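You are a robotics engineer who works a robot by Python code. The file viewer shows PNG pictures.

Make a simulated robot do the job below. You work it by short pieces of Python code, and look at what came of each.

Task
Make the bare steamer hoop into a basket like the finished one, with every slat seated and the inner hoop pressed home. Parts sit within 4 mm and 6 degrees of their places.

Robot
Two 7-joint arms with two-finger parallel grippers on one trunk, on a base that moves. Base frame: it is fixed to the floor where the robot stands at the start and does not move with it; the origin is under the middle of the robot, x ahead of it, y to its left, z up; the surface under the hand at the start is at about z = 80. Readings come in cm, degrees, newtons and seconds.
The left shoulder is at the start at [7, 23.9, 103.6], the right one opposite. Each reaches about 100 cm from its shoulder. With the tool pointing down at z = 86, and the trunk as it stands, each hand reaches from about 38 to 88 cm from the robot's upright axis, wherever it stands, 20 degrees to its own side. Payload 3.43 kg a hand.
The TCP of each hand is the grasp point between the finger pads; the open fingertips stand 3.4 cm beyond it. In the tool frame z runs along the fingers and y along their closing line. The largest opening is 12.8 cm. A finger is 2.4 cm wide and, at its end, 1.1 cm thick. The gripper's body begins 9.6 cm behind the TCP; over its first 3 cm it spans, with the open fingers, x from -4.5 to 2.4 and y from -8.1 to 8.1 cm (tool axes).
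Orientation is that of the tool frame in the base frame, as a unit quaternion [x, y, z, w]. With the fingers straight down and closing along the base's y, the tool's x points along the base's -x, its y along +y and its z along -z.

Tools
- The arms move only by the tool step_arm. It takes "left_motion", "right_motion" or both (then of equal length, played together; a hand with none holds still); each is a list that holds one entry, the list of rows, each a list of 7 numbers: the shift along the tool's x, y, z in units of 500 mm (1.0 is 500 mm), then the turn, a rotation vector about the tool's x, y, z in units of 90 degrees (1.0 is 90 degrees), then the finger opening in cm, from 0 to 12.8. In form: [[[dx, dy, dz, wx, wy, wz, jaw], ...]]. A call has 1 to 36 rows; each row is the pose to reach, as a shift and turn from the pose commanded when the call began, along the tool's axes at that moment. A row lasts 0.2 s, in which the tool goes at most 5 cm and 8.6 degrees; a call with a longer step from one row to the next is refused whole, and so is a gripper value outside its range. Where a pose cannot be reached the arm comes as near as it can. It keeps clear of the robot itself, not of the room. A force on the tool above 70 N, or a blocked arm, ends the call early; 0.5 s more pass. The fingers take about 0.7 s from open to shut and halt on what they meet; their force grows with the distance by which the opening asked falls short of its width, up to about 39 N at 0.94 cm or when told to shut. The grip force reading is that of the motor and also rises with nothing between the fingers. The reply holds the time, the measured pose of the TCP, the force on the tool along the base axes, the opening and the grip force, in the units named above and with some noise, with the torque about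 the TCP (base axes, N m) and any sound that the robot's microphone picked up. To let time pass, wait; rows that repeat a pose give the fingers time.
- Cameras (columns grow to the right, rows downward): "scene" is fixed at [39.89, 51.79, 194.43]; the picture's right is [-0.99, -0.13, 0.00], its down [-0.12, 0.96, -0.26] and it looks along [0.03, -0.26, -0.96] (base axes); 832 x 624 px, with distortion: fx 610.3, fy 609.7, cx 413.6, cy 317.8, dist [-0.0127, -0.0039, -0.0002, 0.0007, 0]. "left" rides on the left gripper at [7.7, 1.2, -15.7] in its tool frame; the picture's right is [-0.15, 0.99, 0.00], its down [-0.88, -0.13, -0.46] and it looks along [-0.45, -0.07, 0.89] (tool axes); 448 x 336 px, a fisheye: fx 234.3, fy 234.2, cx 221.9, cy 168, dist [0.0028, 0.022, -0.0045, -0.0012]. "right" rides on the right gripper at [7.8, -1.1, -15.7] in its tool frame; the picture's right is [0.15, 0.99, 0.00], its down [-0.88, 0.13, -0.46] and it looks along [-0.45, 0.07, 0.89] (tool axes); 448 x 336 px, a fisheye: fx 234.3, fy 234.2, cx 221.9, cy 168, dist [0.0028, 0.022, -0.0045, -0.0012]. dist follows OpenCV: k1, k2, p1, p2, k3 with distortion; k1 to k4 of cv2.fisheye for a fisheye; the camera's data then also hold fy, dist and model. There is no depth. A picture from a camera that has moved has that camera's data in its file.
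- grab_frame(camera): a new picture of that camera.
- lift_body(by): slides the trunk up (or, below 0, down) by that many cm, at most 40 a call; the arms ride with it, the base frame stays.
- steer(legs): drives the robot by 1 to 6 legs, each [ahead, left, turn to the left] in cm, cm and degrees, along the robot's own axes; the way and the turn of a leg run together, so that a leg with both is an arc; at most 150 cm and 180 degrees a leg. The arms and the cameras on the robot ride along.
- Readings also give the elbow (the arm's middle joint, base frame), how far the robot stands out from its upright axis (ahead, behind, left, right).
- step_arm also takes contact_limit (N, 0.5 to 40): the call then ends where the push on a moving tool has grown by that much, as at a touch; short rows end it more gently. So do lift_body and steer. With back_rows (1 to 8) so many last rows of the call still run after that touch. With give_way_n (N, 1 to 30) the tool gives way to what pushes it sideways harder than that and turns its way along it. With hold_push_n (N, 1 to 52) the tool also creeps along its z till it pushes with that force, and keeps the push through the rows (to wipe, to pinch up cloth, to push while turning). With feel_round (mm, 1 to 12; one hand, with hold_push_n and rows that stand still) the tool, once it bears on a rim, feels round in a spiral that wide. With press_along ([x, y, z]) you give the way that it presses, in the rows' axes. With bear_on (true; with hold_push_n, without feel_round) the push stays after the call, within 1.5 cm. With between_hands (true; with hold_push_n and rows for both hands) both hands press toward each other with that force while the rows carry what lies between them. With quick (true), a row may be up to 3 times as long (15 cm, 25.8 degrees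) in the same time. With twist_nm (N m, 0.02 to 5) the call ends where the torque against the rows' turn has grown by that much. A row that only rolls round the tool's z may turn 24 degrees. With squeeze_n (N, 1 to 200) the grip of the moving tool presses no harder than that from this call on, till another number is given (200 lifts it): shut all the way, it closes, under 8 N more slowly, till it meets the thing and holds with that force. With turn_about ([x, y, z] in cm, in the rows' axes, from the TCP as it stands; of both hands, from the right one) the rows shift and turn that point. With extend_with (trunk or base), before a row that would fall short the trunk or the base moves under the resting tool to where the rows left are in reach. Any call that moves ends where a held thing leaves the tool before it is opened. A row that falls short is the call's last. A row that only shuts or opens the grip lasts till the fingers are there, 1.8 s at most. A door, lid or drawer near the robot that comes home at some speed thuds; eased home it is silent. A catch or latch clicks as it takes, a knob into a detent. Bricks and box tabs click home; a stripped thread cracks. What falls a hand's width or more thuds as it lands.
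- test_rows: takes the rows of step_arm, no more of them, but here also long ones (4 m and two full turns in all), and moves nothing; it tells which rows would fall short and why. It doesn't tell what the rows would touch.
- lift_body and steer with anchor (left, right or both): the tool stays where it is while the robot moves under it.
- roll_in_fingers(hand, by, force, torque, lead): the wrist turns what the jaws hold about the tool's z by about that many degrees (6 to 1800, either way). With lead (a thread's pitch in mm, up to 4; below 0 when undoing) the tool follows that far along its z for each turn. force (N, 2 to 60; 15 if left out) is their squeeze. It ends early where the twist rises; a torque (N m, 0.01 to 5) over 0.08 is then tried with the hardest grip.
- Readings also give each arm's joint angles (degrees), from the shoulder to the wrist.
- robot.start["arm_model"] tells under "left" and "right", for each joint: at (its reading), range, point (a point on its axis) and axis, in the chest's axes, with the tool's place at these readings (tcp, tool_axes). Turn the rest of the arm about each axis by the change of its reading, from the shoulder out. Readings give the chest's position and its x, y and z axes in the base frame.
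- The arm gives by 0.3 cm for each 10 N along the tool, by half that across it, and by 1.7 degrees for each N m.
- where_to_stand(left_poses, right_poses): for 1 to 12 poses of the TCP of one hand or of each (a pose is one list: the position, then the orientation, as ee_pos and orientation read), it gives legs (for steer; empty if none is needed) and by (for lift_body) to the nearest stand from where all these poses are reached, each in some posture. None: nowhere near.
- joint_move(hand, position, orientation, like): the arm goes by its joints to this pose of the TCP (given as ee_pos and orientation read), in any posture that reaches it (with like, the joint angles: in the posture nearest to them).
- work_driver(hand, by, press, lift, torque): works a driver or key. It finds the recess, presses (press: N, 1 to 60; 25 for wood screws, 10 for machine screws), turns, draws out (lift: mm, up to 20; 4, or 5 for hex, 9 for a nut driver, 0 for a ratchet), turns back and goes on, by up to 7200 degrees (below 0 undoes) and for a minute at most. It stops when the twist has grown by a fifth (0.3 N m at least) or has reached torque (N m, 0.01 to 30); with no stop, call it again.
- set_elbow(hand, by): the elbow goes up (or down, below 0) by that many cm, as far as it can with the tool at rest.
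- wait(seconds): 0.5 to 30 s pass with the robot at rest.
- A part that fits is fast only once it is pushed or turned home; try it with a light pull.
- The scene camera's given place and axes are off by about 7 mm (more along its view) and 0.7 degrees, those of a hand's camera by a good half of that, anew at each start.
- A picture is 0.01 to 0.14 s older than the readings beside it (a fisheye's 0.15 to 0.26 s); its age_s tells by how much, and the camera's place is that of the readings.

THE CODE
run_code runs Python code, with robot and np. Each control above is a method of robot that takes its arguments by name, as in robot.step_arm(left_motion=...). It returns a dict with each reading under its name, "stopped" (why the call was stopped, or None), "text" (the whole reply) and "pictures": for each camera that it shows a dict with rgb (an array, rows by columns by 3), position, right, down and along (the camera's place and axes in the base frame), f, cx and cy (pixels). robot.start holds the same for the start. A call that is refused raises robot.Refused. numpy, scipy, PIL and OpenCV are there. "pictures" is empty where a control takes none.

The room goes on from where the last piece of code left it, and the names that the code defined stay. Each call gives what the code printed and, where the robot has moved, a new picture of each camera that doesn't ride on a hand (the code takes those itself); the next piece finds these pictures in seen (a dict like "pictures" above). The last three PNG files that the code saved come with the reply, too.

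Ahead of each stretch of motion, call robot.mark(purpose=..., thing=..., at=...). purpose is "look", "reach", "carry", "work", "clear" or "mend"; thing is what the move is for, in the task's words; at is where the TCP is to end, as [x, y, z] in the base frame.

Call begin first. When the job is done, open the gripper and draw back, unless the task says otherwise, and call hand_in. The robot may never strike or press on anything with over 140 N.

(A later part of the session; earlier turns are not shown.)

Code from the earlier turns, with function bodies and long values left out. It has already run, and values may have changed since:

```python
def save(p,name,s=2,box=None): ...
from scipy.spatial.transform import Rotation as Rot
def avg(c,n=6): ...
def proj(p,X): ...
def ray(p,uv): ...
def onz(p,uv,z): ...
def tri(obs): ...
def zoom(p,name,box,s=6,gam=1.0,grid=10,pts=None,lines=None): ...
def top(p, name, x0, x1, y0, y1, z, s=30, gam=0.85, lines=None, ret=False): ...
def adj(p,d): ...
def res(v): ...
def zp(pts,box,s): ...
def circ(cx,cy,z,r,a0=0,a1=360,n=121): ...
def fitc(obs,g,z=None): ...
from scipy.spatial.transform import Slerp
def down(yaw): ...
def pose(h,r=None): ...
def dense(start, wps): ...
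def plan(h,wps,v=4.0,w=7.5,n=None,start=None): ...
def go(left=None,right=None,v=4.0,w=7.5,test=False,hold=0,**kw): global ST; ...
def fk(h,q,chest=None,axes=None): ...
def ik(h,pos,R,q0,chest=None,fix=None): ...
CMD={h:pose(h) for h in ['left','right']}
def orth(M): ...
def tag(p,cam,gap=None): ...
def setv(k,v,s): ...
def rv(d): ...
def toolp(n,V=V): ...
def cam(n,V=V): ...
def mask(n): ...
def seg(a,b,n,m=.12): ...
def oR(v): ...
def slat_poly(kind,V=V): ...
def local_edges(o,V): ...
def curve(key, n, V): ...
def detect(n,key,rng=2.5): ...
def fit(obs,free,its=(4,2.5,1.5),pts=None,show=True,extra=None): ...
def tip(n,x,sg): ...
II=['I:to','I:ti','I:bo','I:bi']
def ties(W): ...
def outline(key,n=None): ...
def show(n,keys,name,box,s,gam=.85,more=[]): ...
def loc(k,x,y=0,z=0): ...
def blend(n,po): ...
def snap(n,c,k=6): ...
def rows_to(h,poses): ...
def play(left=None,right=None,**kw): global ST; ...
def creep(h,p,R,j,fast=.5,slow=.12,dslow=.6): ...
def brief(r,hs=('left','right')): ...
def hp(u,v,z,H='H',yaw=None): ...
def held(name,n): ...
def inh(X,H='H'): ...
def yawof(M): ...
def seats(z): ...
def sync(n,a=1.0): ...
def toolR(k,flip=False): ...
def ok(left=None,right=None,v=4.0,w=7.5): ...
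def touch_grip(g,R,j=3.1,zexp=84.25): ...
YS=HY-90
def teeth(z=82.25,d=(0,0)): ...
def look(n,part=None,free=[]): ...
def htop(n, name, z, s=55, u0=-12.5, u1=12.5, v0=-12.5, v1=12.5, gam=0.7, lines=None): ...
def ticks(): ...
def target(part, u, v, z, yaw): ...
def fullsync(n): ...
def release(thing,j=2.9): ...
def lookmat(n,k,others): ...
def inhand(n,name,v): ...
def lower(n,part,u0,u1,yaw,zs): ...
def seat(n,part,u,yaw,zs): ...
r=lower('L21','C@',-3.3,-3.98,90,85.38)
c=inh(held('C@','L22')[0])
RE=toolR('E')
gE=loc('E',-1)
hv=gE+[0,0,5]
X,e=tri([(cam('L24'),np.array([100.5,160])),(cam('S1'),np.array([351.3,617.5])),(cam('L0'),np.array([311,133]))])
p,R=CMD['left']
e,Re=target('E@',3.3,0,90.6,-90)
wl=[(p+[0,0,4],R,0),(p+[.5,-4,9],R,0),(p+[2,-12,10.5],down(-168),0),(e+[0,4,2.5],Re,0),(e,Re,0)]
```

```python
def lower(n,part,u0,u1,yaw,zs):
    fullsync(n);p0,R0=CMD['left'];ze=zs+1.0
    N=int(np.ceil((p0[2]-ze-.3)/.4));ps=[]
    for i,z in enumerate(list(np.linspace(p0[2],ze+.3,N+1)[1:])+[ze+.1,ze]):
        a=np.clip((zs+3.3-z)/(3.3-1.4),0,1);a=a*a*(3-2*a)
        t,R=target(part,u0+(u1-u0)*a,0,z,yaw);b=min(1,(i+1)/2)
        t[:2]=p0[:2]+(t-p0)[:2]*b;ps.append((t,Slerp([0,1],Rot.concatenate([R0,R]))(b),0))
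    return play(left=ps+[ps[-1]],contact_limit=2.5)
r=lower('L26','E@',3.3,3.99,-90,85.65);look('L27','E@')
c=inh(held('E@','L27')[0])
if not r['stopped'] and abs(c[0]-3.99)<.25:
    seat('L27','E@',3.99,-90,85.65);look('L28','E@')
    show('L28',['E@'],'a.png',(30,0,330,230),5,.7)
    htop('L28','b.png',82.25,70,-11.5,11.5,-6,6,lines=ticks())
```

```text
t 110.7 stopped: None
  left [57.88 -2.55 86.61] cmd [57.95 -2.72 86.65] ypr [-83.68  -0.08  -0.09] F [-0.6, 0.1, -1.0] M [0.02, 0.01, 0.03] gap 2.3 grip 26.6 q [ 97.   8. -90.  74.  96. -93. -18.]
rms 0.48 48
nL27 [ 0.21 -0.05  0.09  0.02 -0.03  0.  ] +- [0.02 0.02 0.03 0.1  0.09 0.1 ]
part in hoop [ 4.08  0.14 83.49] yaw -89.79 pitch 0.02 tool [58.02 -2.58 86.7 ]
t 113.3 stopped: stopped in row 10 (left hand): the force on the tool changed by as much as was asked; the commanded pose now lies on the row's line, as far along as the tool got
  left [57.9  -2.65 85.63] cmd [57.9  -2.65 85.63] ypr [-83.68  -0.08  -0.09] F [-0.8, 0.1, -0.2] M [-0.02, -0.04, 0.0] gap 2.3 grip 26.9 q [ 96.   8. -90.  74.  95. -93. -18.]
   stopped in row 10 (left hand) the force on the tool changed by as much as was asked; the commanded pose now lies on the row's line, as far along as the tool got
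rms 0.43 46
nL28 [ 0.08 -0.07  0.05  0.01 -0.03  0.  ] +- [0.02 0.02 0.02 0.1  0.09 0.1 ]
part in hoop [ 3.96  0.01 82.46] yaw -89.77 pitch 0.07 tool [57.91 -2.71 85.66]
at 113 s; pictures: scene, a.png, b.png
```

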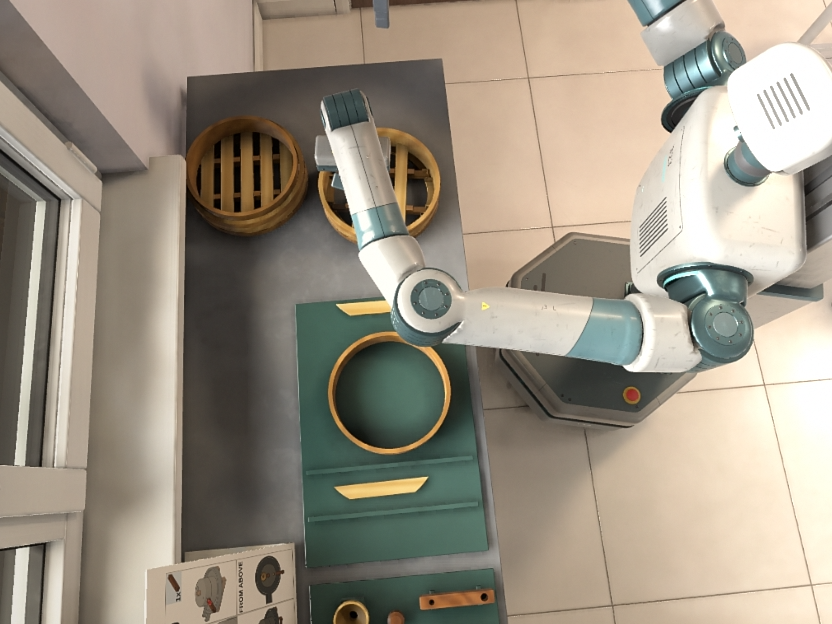

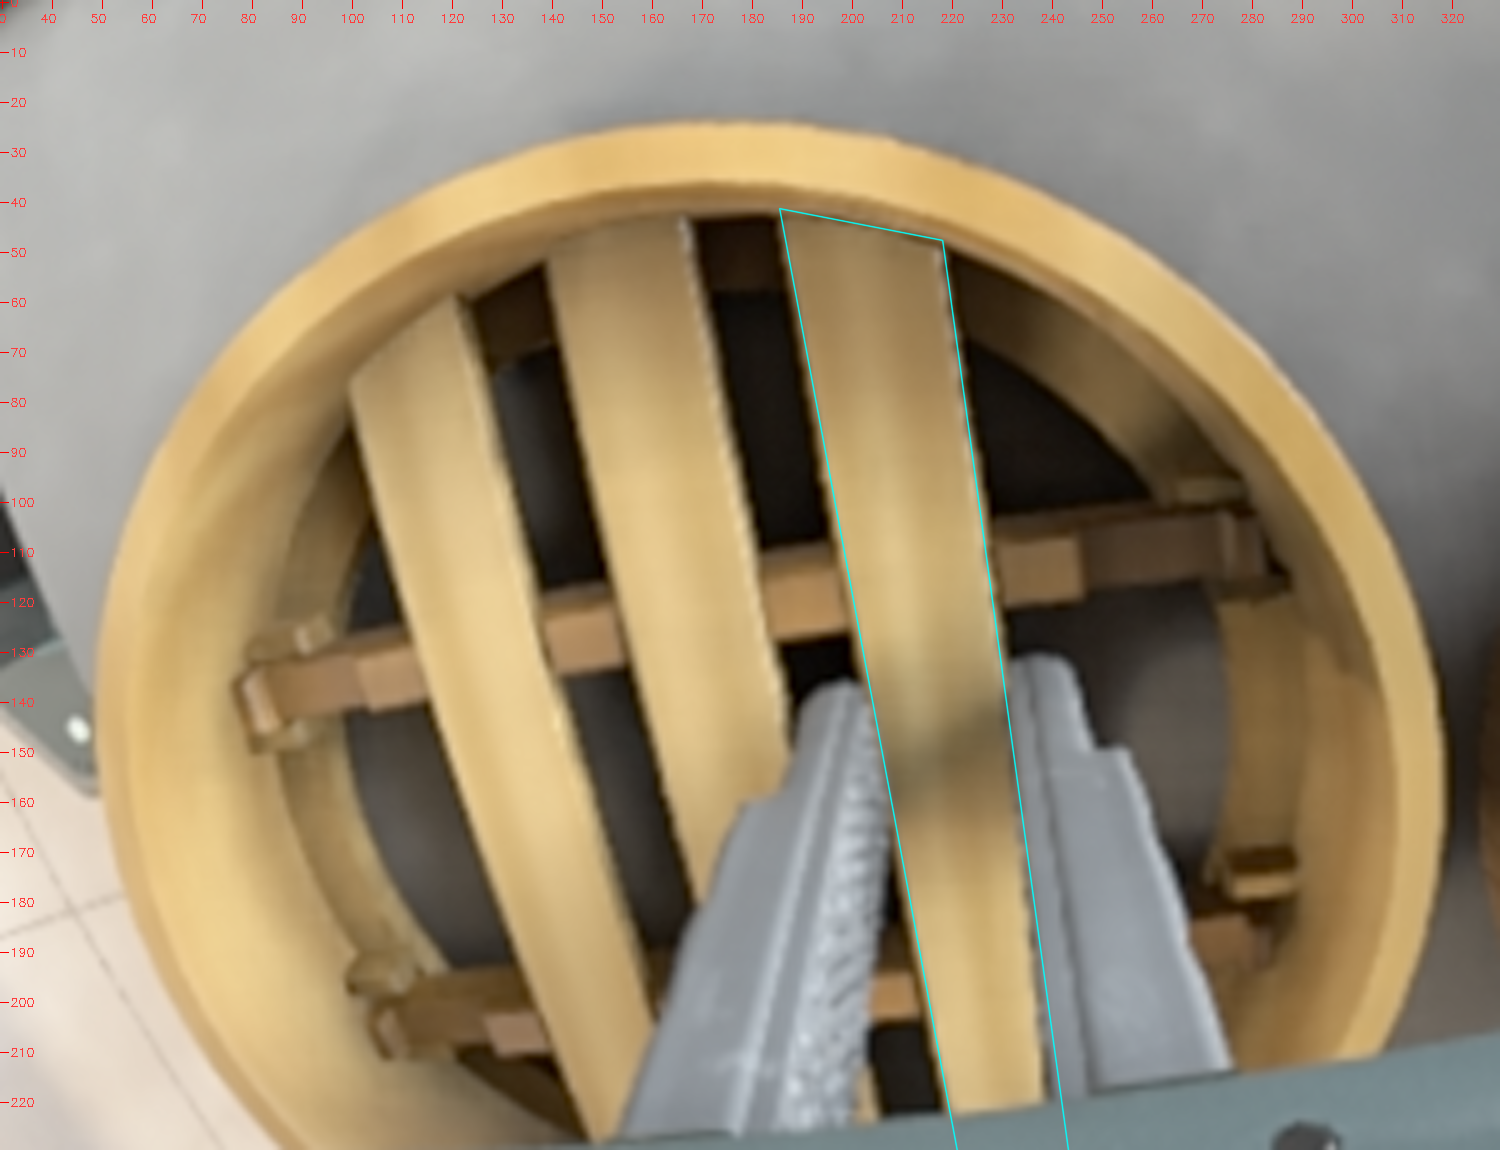

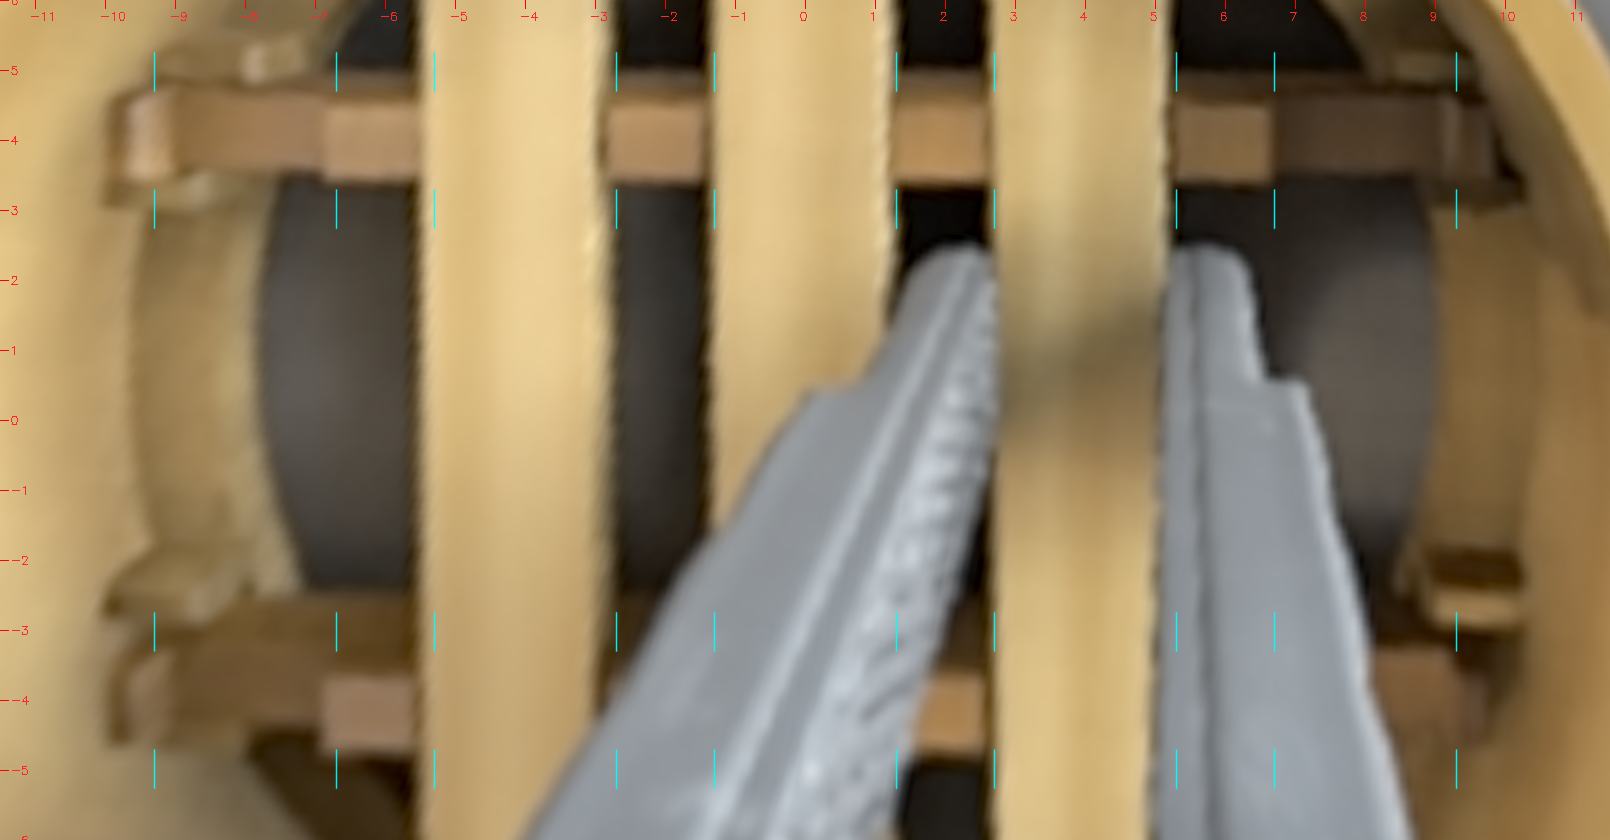

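```python
sync('L28',.8)
p,R=release('third slat',2.9)
RA=toolR('A',True);gA=loc('A',.6);gA[2]=84.25;hv=gA+[0,0,5.3]
wl=[(p+[0,0,5],R,2.9),(p+[-1,3,7.5],down(YS-12),3.6),(hv+[.5,-2,2.5],down(-160),3.6),(hv,RA,3.6)]
robot.mark(purpose='reach',thing='fourth slat',at=list(gA))
if ok(wl):
    go(left=wl,hold=1);lookmat('L29','A',['M']+II)
    show('L29','AI','a.png',(60,0,448,240),4,.8)
```

```text
t 114.8 stopped: None
  left [57.78 -2.79 87.05] cmd [57.92 -2.71 87.26] ypr [-83.68  -0.08  -0.09] F [-0.1, -0.2, 0.2] M [0.0, 0.03, 0.04] gap 2.88 grip 0.2 q [ 97.   8. -89.  74.  96. -94. -18.]
14 every row is in reach
t 118.9 stopped: None
  left [50.91 19.99 89.47] cmd [51.09 19.98 89.55] ypr [-167.26    0.13   -0.1 ] F [-0.1, -0.7, -0.4] M [0.02, -0.02, 0.01] gap 3.47 grip 0.0 q [  96.   39.  -82.  103.   96. -100. -103.]
rms 0.31 42
nL29 [ 0.16 -0.08  0.02 -0.01 -0.01  0.01] +- [0.04 0.02 0.06 0.1  0.1  0.08]
shift by part only [ 0.   -0.   -0.02] edges 36
tool in part [ 0.58 -0.04  8.51]
at 119 s; pictures: scene, a.png
```

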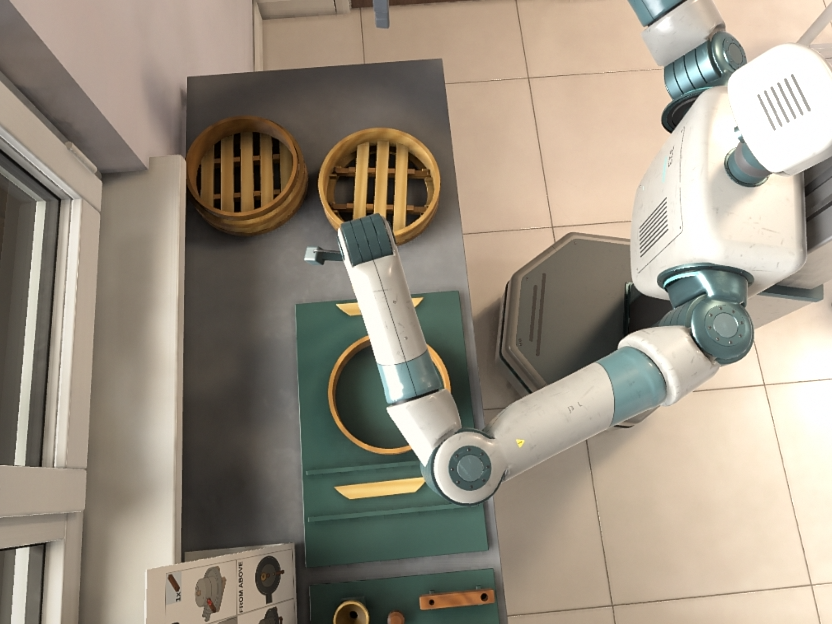

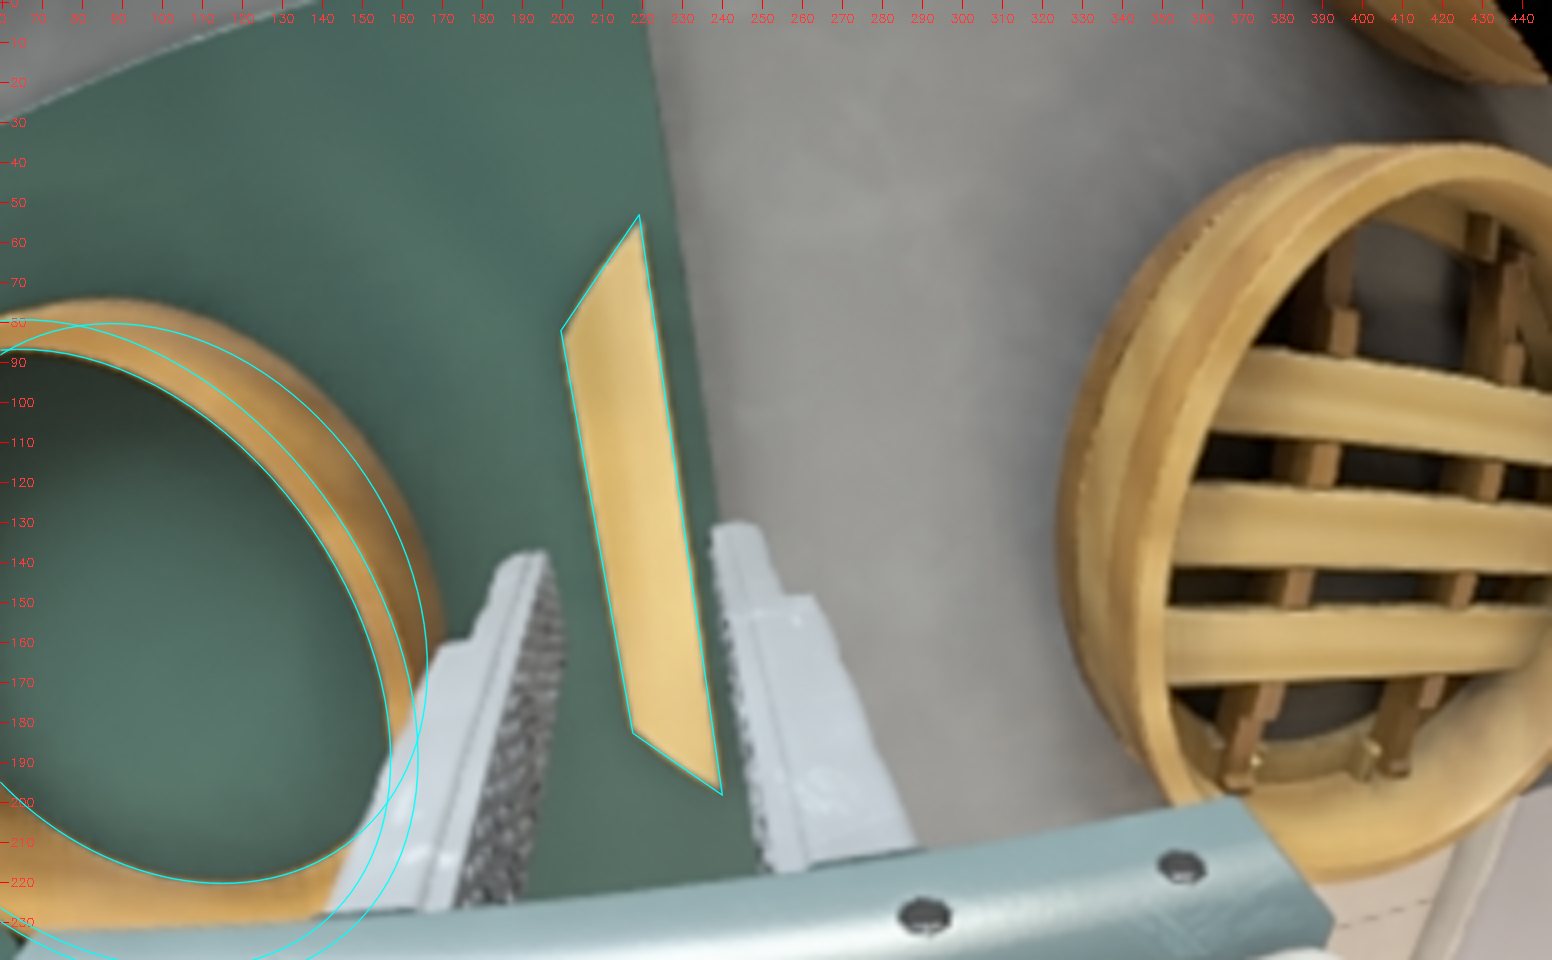

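```python
sync('L29')
assert touch_grip(gA,RA,3.6)
inhand('L30','A@',[.6,0,-3.2,180,0,0])
p,R=CMD['left'];e,Re=target('A@',-7.4,0,90.6,90)
robot.mark(purpose='carry',thing='fourth slat',at=list(target('A@',-8,0,85.65,90)[0]))
wl=[(p+[0,0,6],R,0),(p+[-.5,-3,9],down(-160),0),(e+[.4,2,2.3],down(YS-4),0),(e,Re,0)]
if ok(wl):
    go(left=wl,hold=1);look('L31','A@')
    show('L31',['H','A@'],'a.png',(140,0,420,230),6,.7)
    htop('L31','b.png',82.25,70,-11.5,11.5,-6,6,lines=ticks())
```

```text
t 122.8 stopped: stopped in row 17 (left hand): the force on the tool changed by as much as was asked; the commanded pose now lies on the row's line, as far along as the tool got
  left [51.04 19.96 84.17] cmd [51.04 19.96 84.17] ypr [-167.83    0.14   -0.22] F [0.9, -0.2, -0.3] M [-0.01, -0.03, 0.0] gap 3.47 grip 0.0 q [  91.   40.  -84.  104.   92.  -97. -103.]
   stopped in row 17 (left hand) the force on the tool changed by as much as was asked; the commanded pose now lies on the row's line, as far along as the tool got
t 123.9 stopped: None
  left [51.02 19.98 84.18] cmd [51.09 19.98 84.17] ypr [-167.83    0.02   -0.23] F [0.0, 0.6, 0.1] M [-0.01, -0.01, -0.04] gap 2.28 grip 26.9 q [  91.   40.  -84.  104.   92.  -97. -103.]
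   left_mean force [0.27, 0.13, -0.14]
   right_mean force [-0.17, -0.01, -0.03]
rms 0.37 24
A@ [  0.62  -0.04  -3.19 180.13   0.     0.  ] +- [0.04 0.01 0.05 0.15 0.01 0.01]
15 every row is in reach
t 127.4 stopped: None
  left [46.51 -4.53 90.58] cmd [46.68 -4.41 90.6 ] ypr [-84.49   0.25  -0.07] F [0.3, -0.3, -0.6] M [-0.03, 0.02, -0.01] gap 2.28 grip 26.8 q [104.  11. -91.  95. 104. -90.  -0.]
rms 0.52 44
nL31 [ 0.22  0.08  0.14  0.01 -0.07  0.  ] +- [0.02 0.03 0.04 0.1  0.09 0.1 ]
part in hoop [-7.38 -0.02 87.48] yaw 89.91 pitch 0.23 tool [46.7  -4.44 90.67]
at 127 s; pictures: scene, a.png, b.png
```

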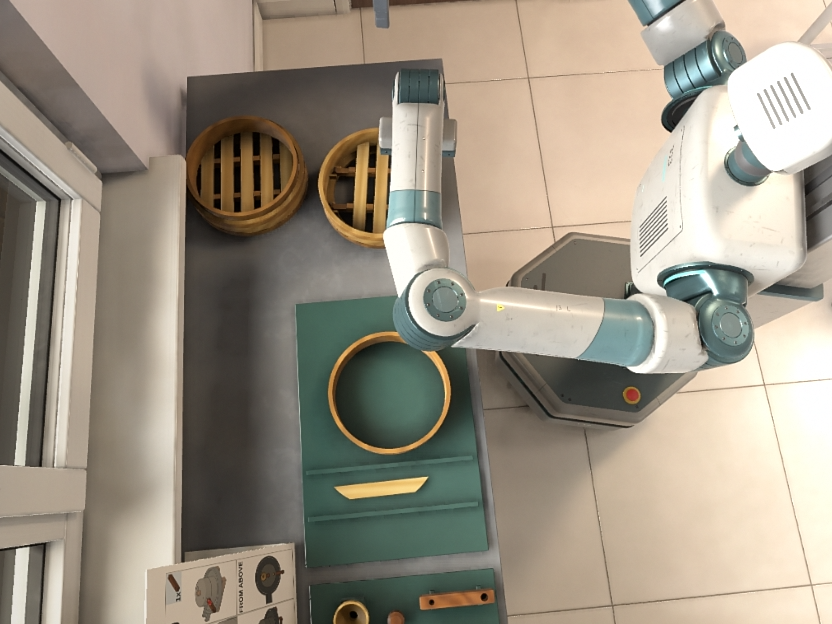

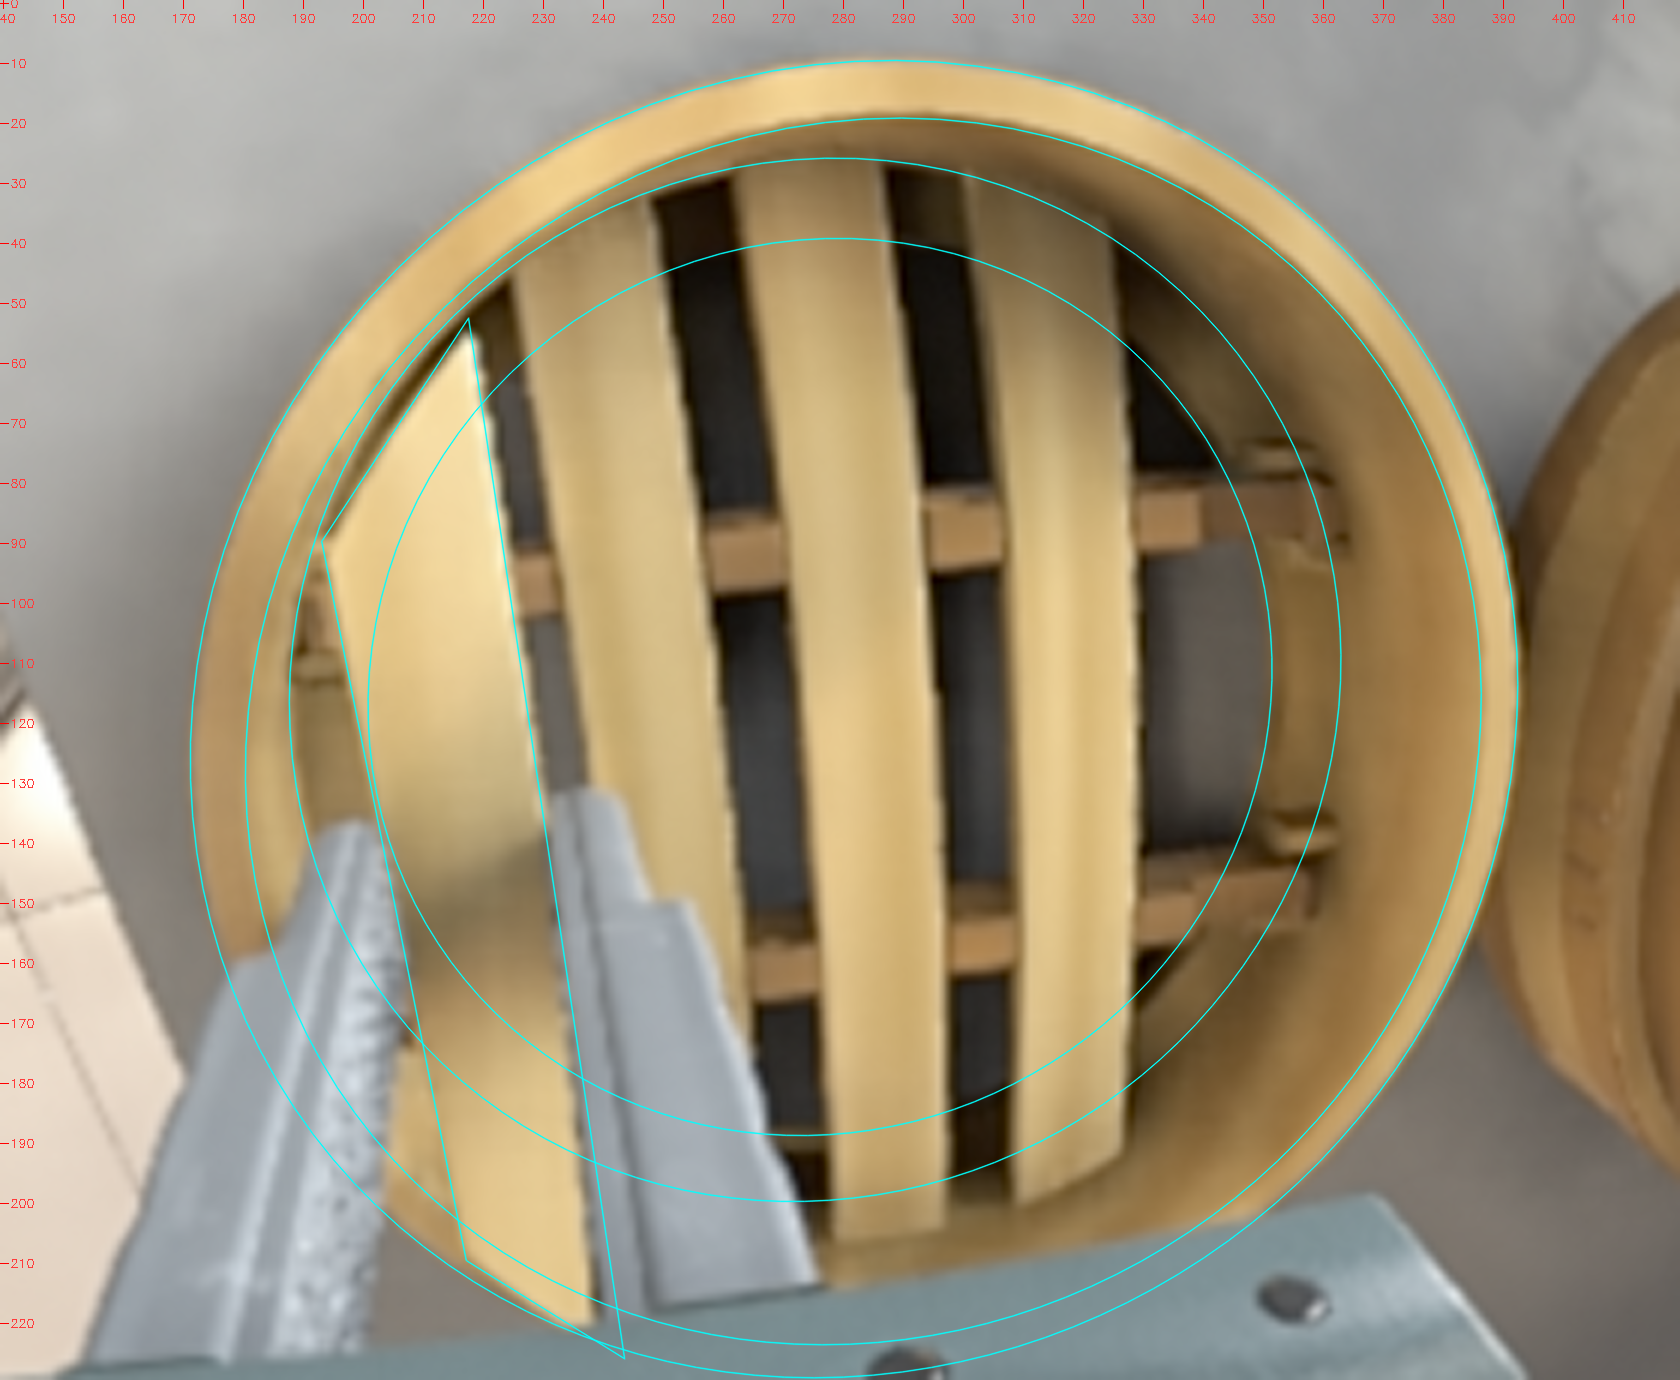

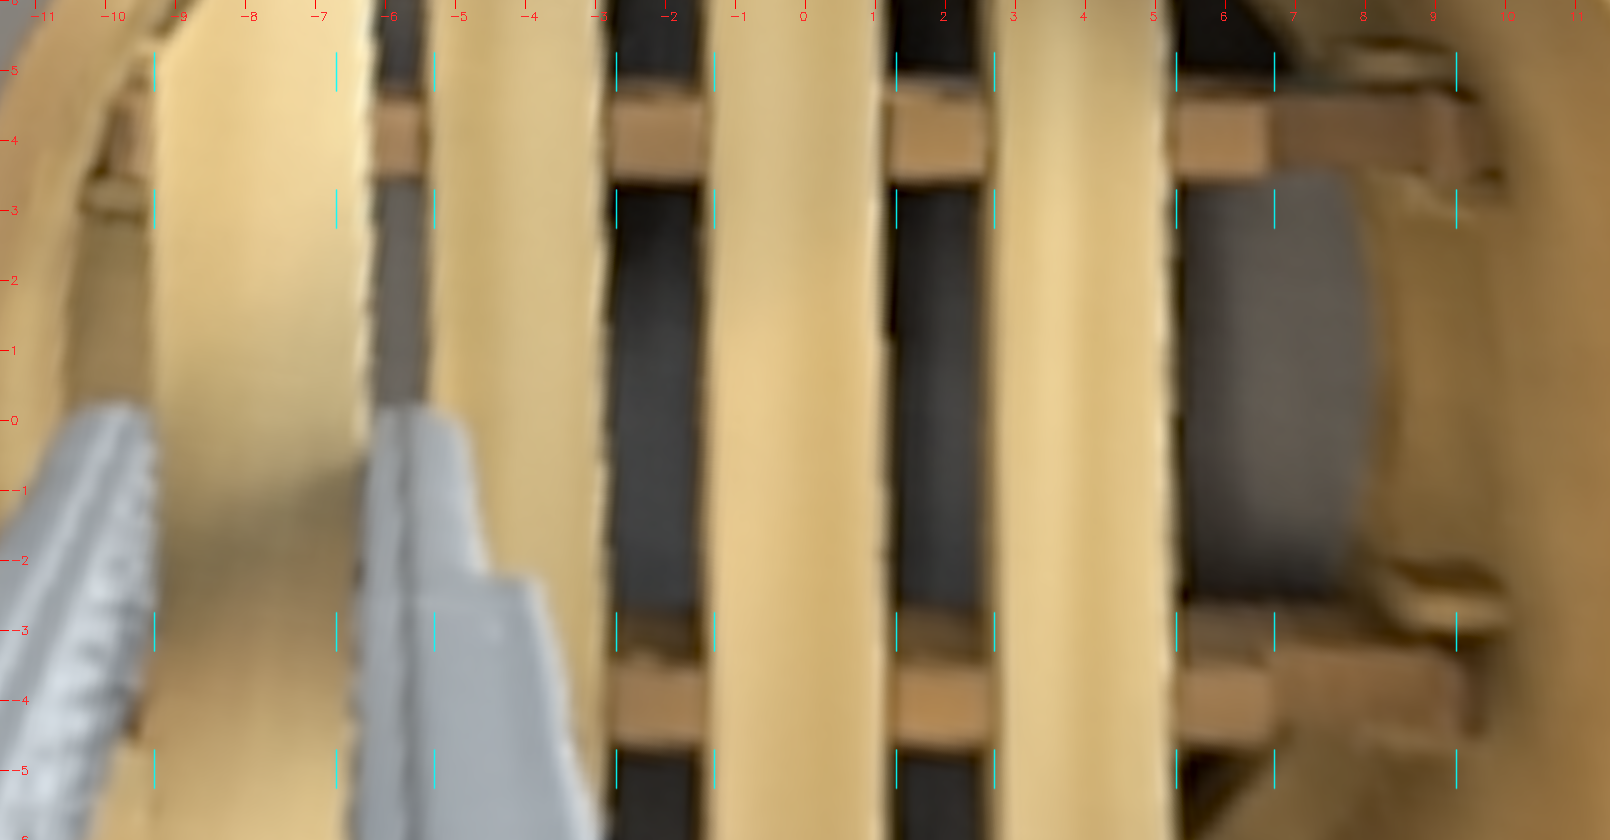

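```python
r=lower('L31','A@',-7.4,-8.0,90,85.62);look('L32','A@')
c=inh(held('A@','L32')[0])
if not r['stopped'] and abs(c[0]+8.02)<.25:
    seat('L32','A@',-8.02,90,85.62);look('L33','A@')
    show('L33',['A@'],'a.png',(140,0,448,230),5,.7)
    htop('L33','b.png',82.25,70,-11.5,11.5,-6,6,lines=ticks())
```

```text
t 130.6 stopped: None
  left [46.01 -4.4  86.5 ] cmd [46.09 -4.47 86.62] ypr [-84.57  -0.16  -0.01] F [-0.1, 0.0, 0.3] M [-0.01, 0.03, -0.04] gap 2.28 grip 27.3 q [101.  11. -93.  98. 100. -88.   2.]
rms 0.38 37
nL32 [ 0.14  0.01  0.01  0.01 -0.    0.  ] +- [0.02 0.02 0.04 0.1  0.09 0.1 ]
part in hoop [-8.01  0.   83.38] yaw 89.85 pitch -0.24 tool [46.08 -4.45 86.56]
t 133.2 stopped: stopped in row 11 (left hand): the force on the tool changed by as much as was asked; the commanded pose now lies on the row's line, as far along as the tool got
  left [46.06 -4.59 85.56] cmd [46.06 -4.59 85.56] ypr [-84.49  -0.16  -0.01] F [1.3, 0.4, 0.8] M [0.05, 0.0, 0.07] gap 2.28 grip 26.9 q [100.  11. -93.  98.  99. -87.   2.]
   stopped in row 11 (left hand) the force on the tool changed by as much as was asked; the commanded pose now lies on the row's line, as far along as the tool got
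rms 0.43 35
nL33 [ 0.16 -0.01 -0.    0.03  0.01 -0.  ] +- [0.02 0.03 0.04 0.1  0.09 0.1 ]
part in hoop [-8.  -0.1 82.4] yaw 89.86 pitch -0.16 tool [46.1  -4.56 85.58]
at 133 s; pictures: scene, a.png, b.png
```

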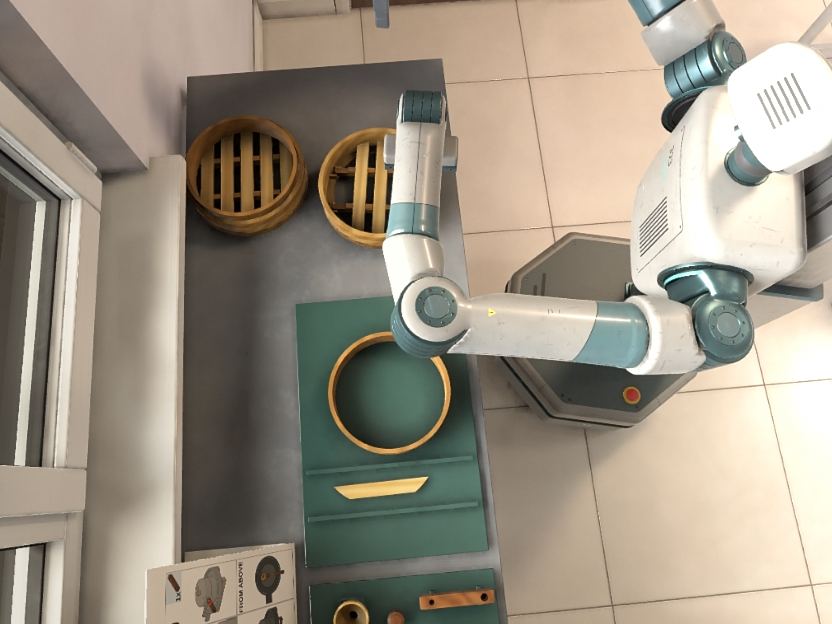

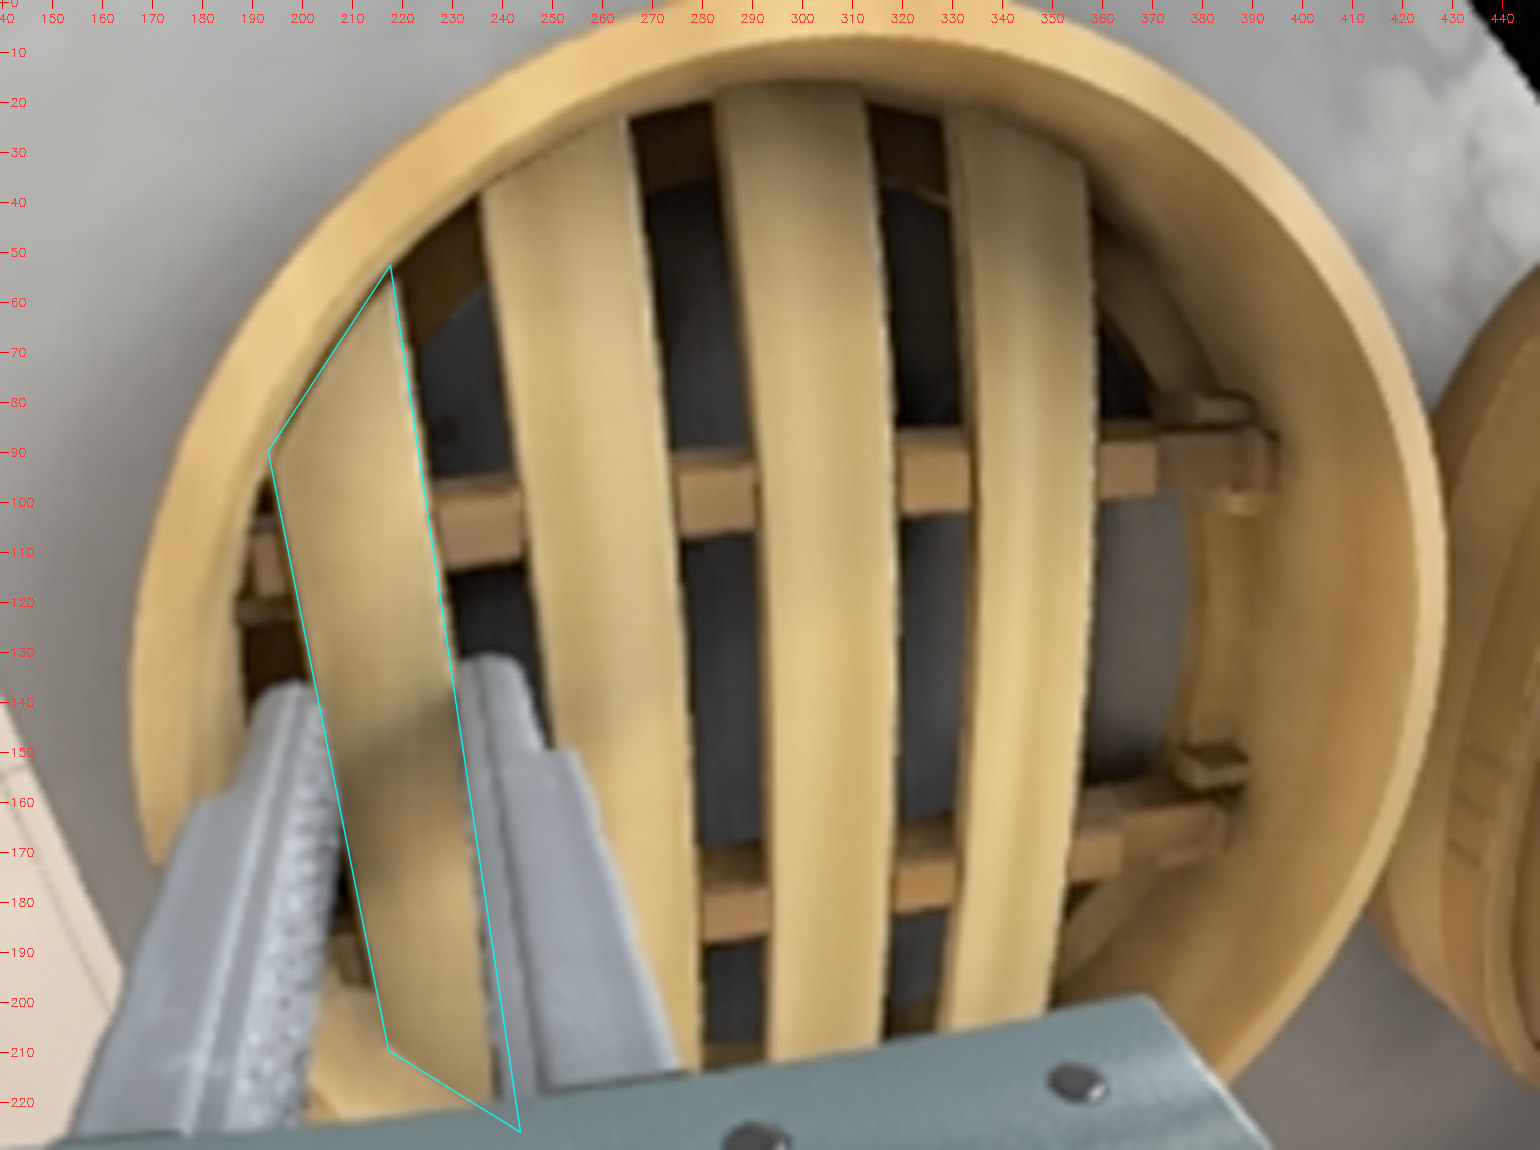

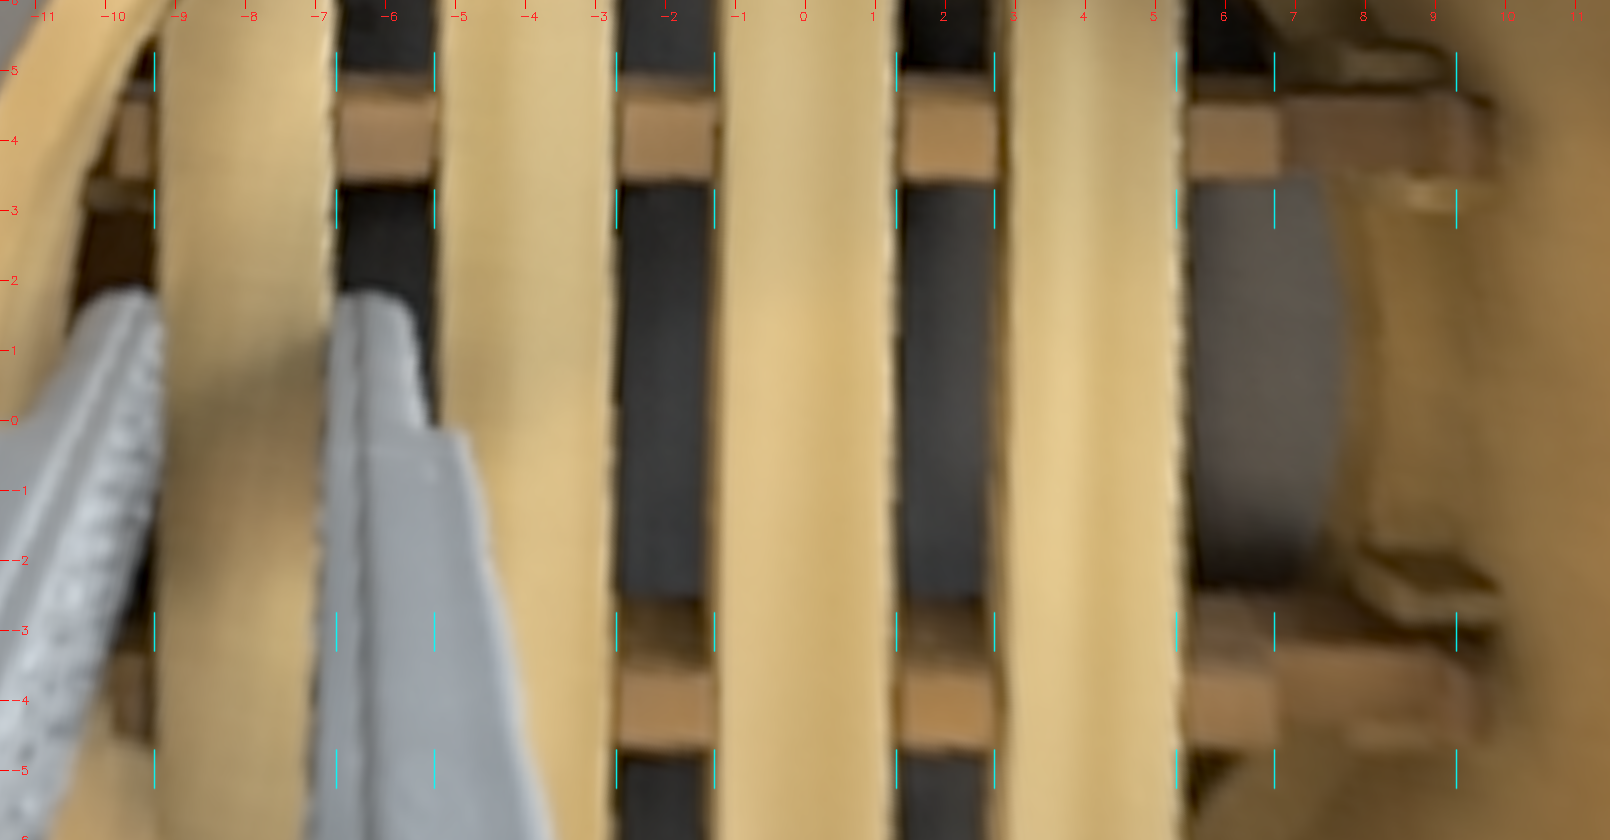

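```python
sync('L33',.8)
p,R=release('fourth slat',2.85)
RDd=toolR('D');gD=loc('D',-.6);gD[2]=84.25;hv=gD+[0,0,5.3]
wl=[(p+[0,0,5.3],R,2.85),(p+[0,4,8],down(YS+8),3.5),(hv+[0,-7,4],down(8),3.5),(hv+[0,-.7,1.5],RDd,3.5),(hv,RDd,3.5)]
robot.mark(purpose='reach',thing='fifth slat',at=list(gD))
if ok(wl):
    go(left=wl,hold=1);lookmat('L34','D',['M']+II);snap('S34','scene')
    show('L34','DI','a.png',(20,0,400,240),4,.8);show('S34','H','b.png',(305,115,455,255),7,.7)
```

```text
t 135.1 stopped: None
  left [46.   -4.58 87.  ] cmd [46.09 -4.54 87.18] ypr [-84.49  -0.16  -0.01] F [-0.1, 0.5, -0.3] M [0.02, 0.01, 0.04] gap 2.91 grip 0.1 q [101.  11. -92.  98. 100. -88.   2.]
18 every row is in reach
t 140.1 stopped: None
  left [44.34 53.12 89.21] cmd [44.7  53.05 89.55] ypr [13.67  0.14 -0.21] F [-0.7, 0.6, -0.4] M [-0.01, 0.0, 0.01] gap 3.47 grip 0.0 q [ 110.   74. -100.   99.   97.  -98.   39.]
rms 0.32 42
nL34 [ 0.04  0.07  0.02  0.   -0.    0.01] +- [0.04 0.02 0.06 0.1  0.1  0.08]
shift by part only [-0.01  0.   -0.  ] edges 36
tool in part [-0.92  0.23  8.22]
at 140 s; pictures: scene, a.png, b.png
```

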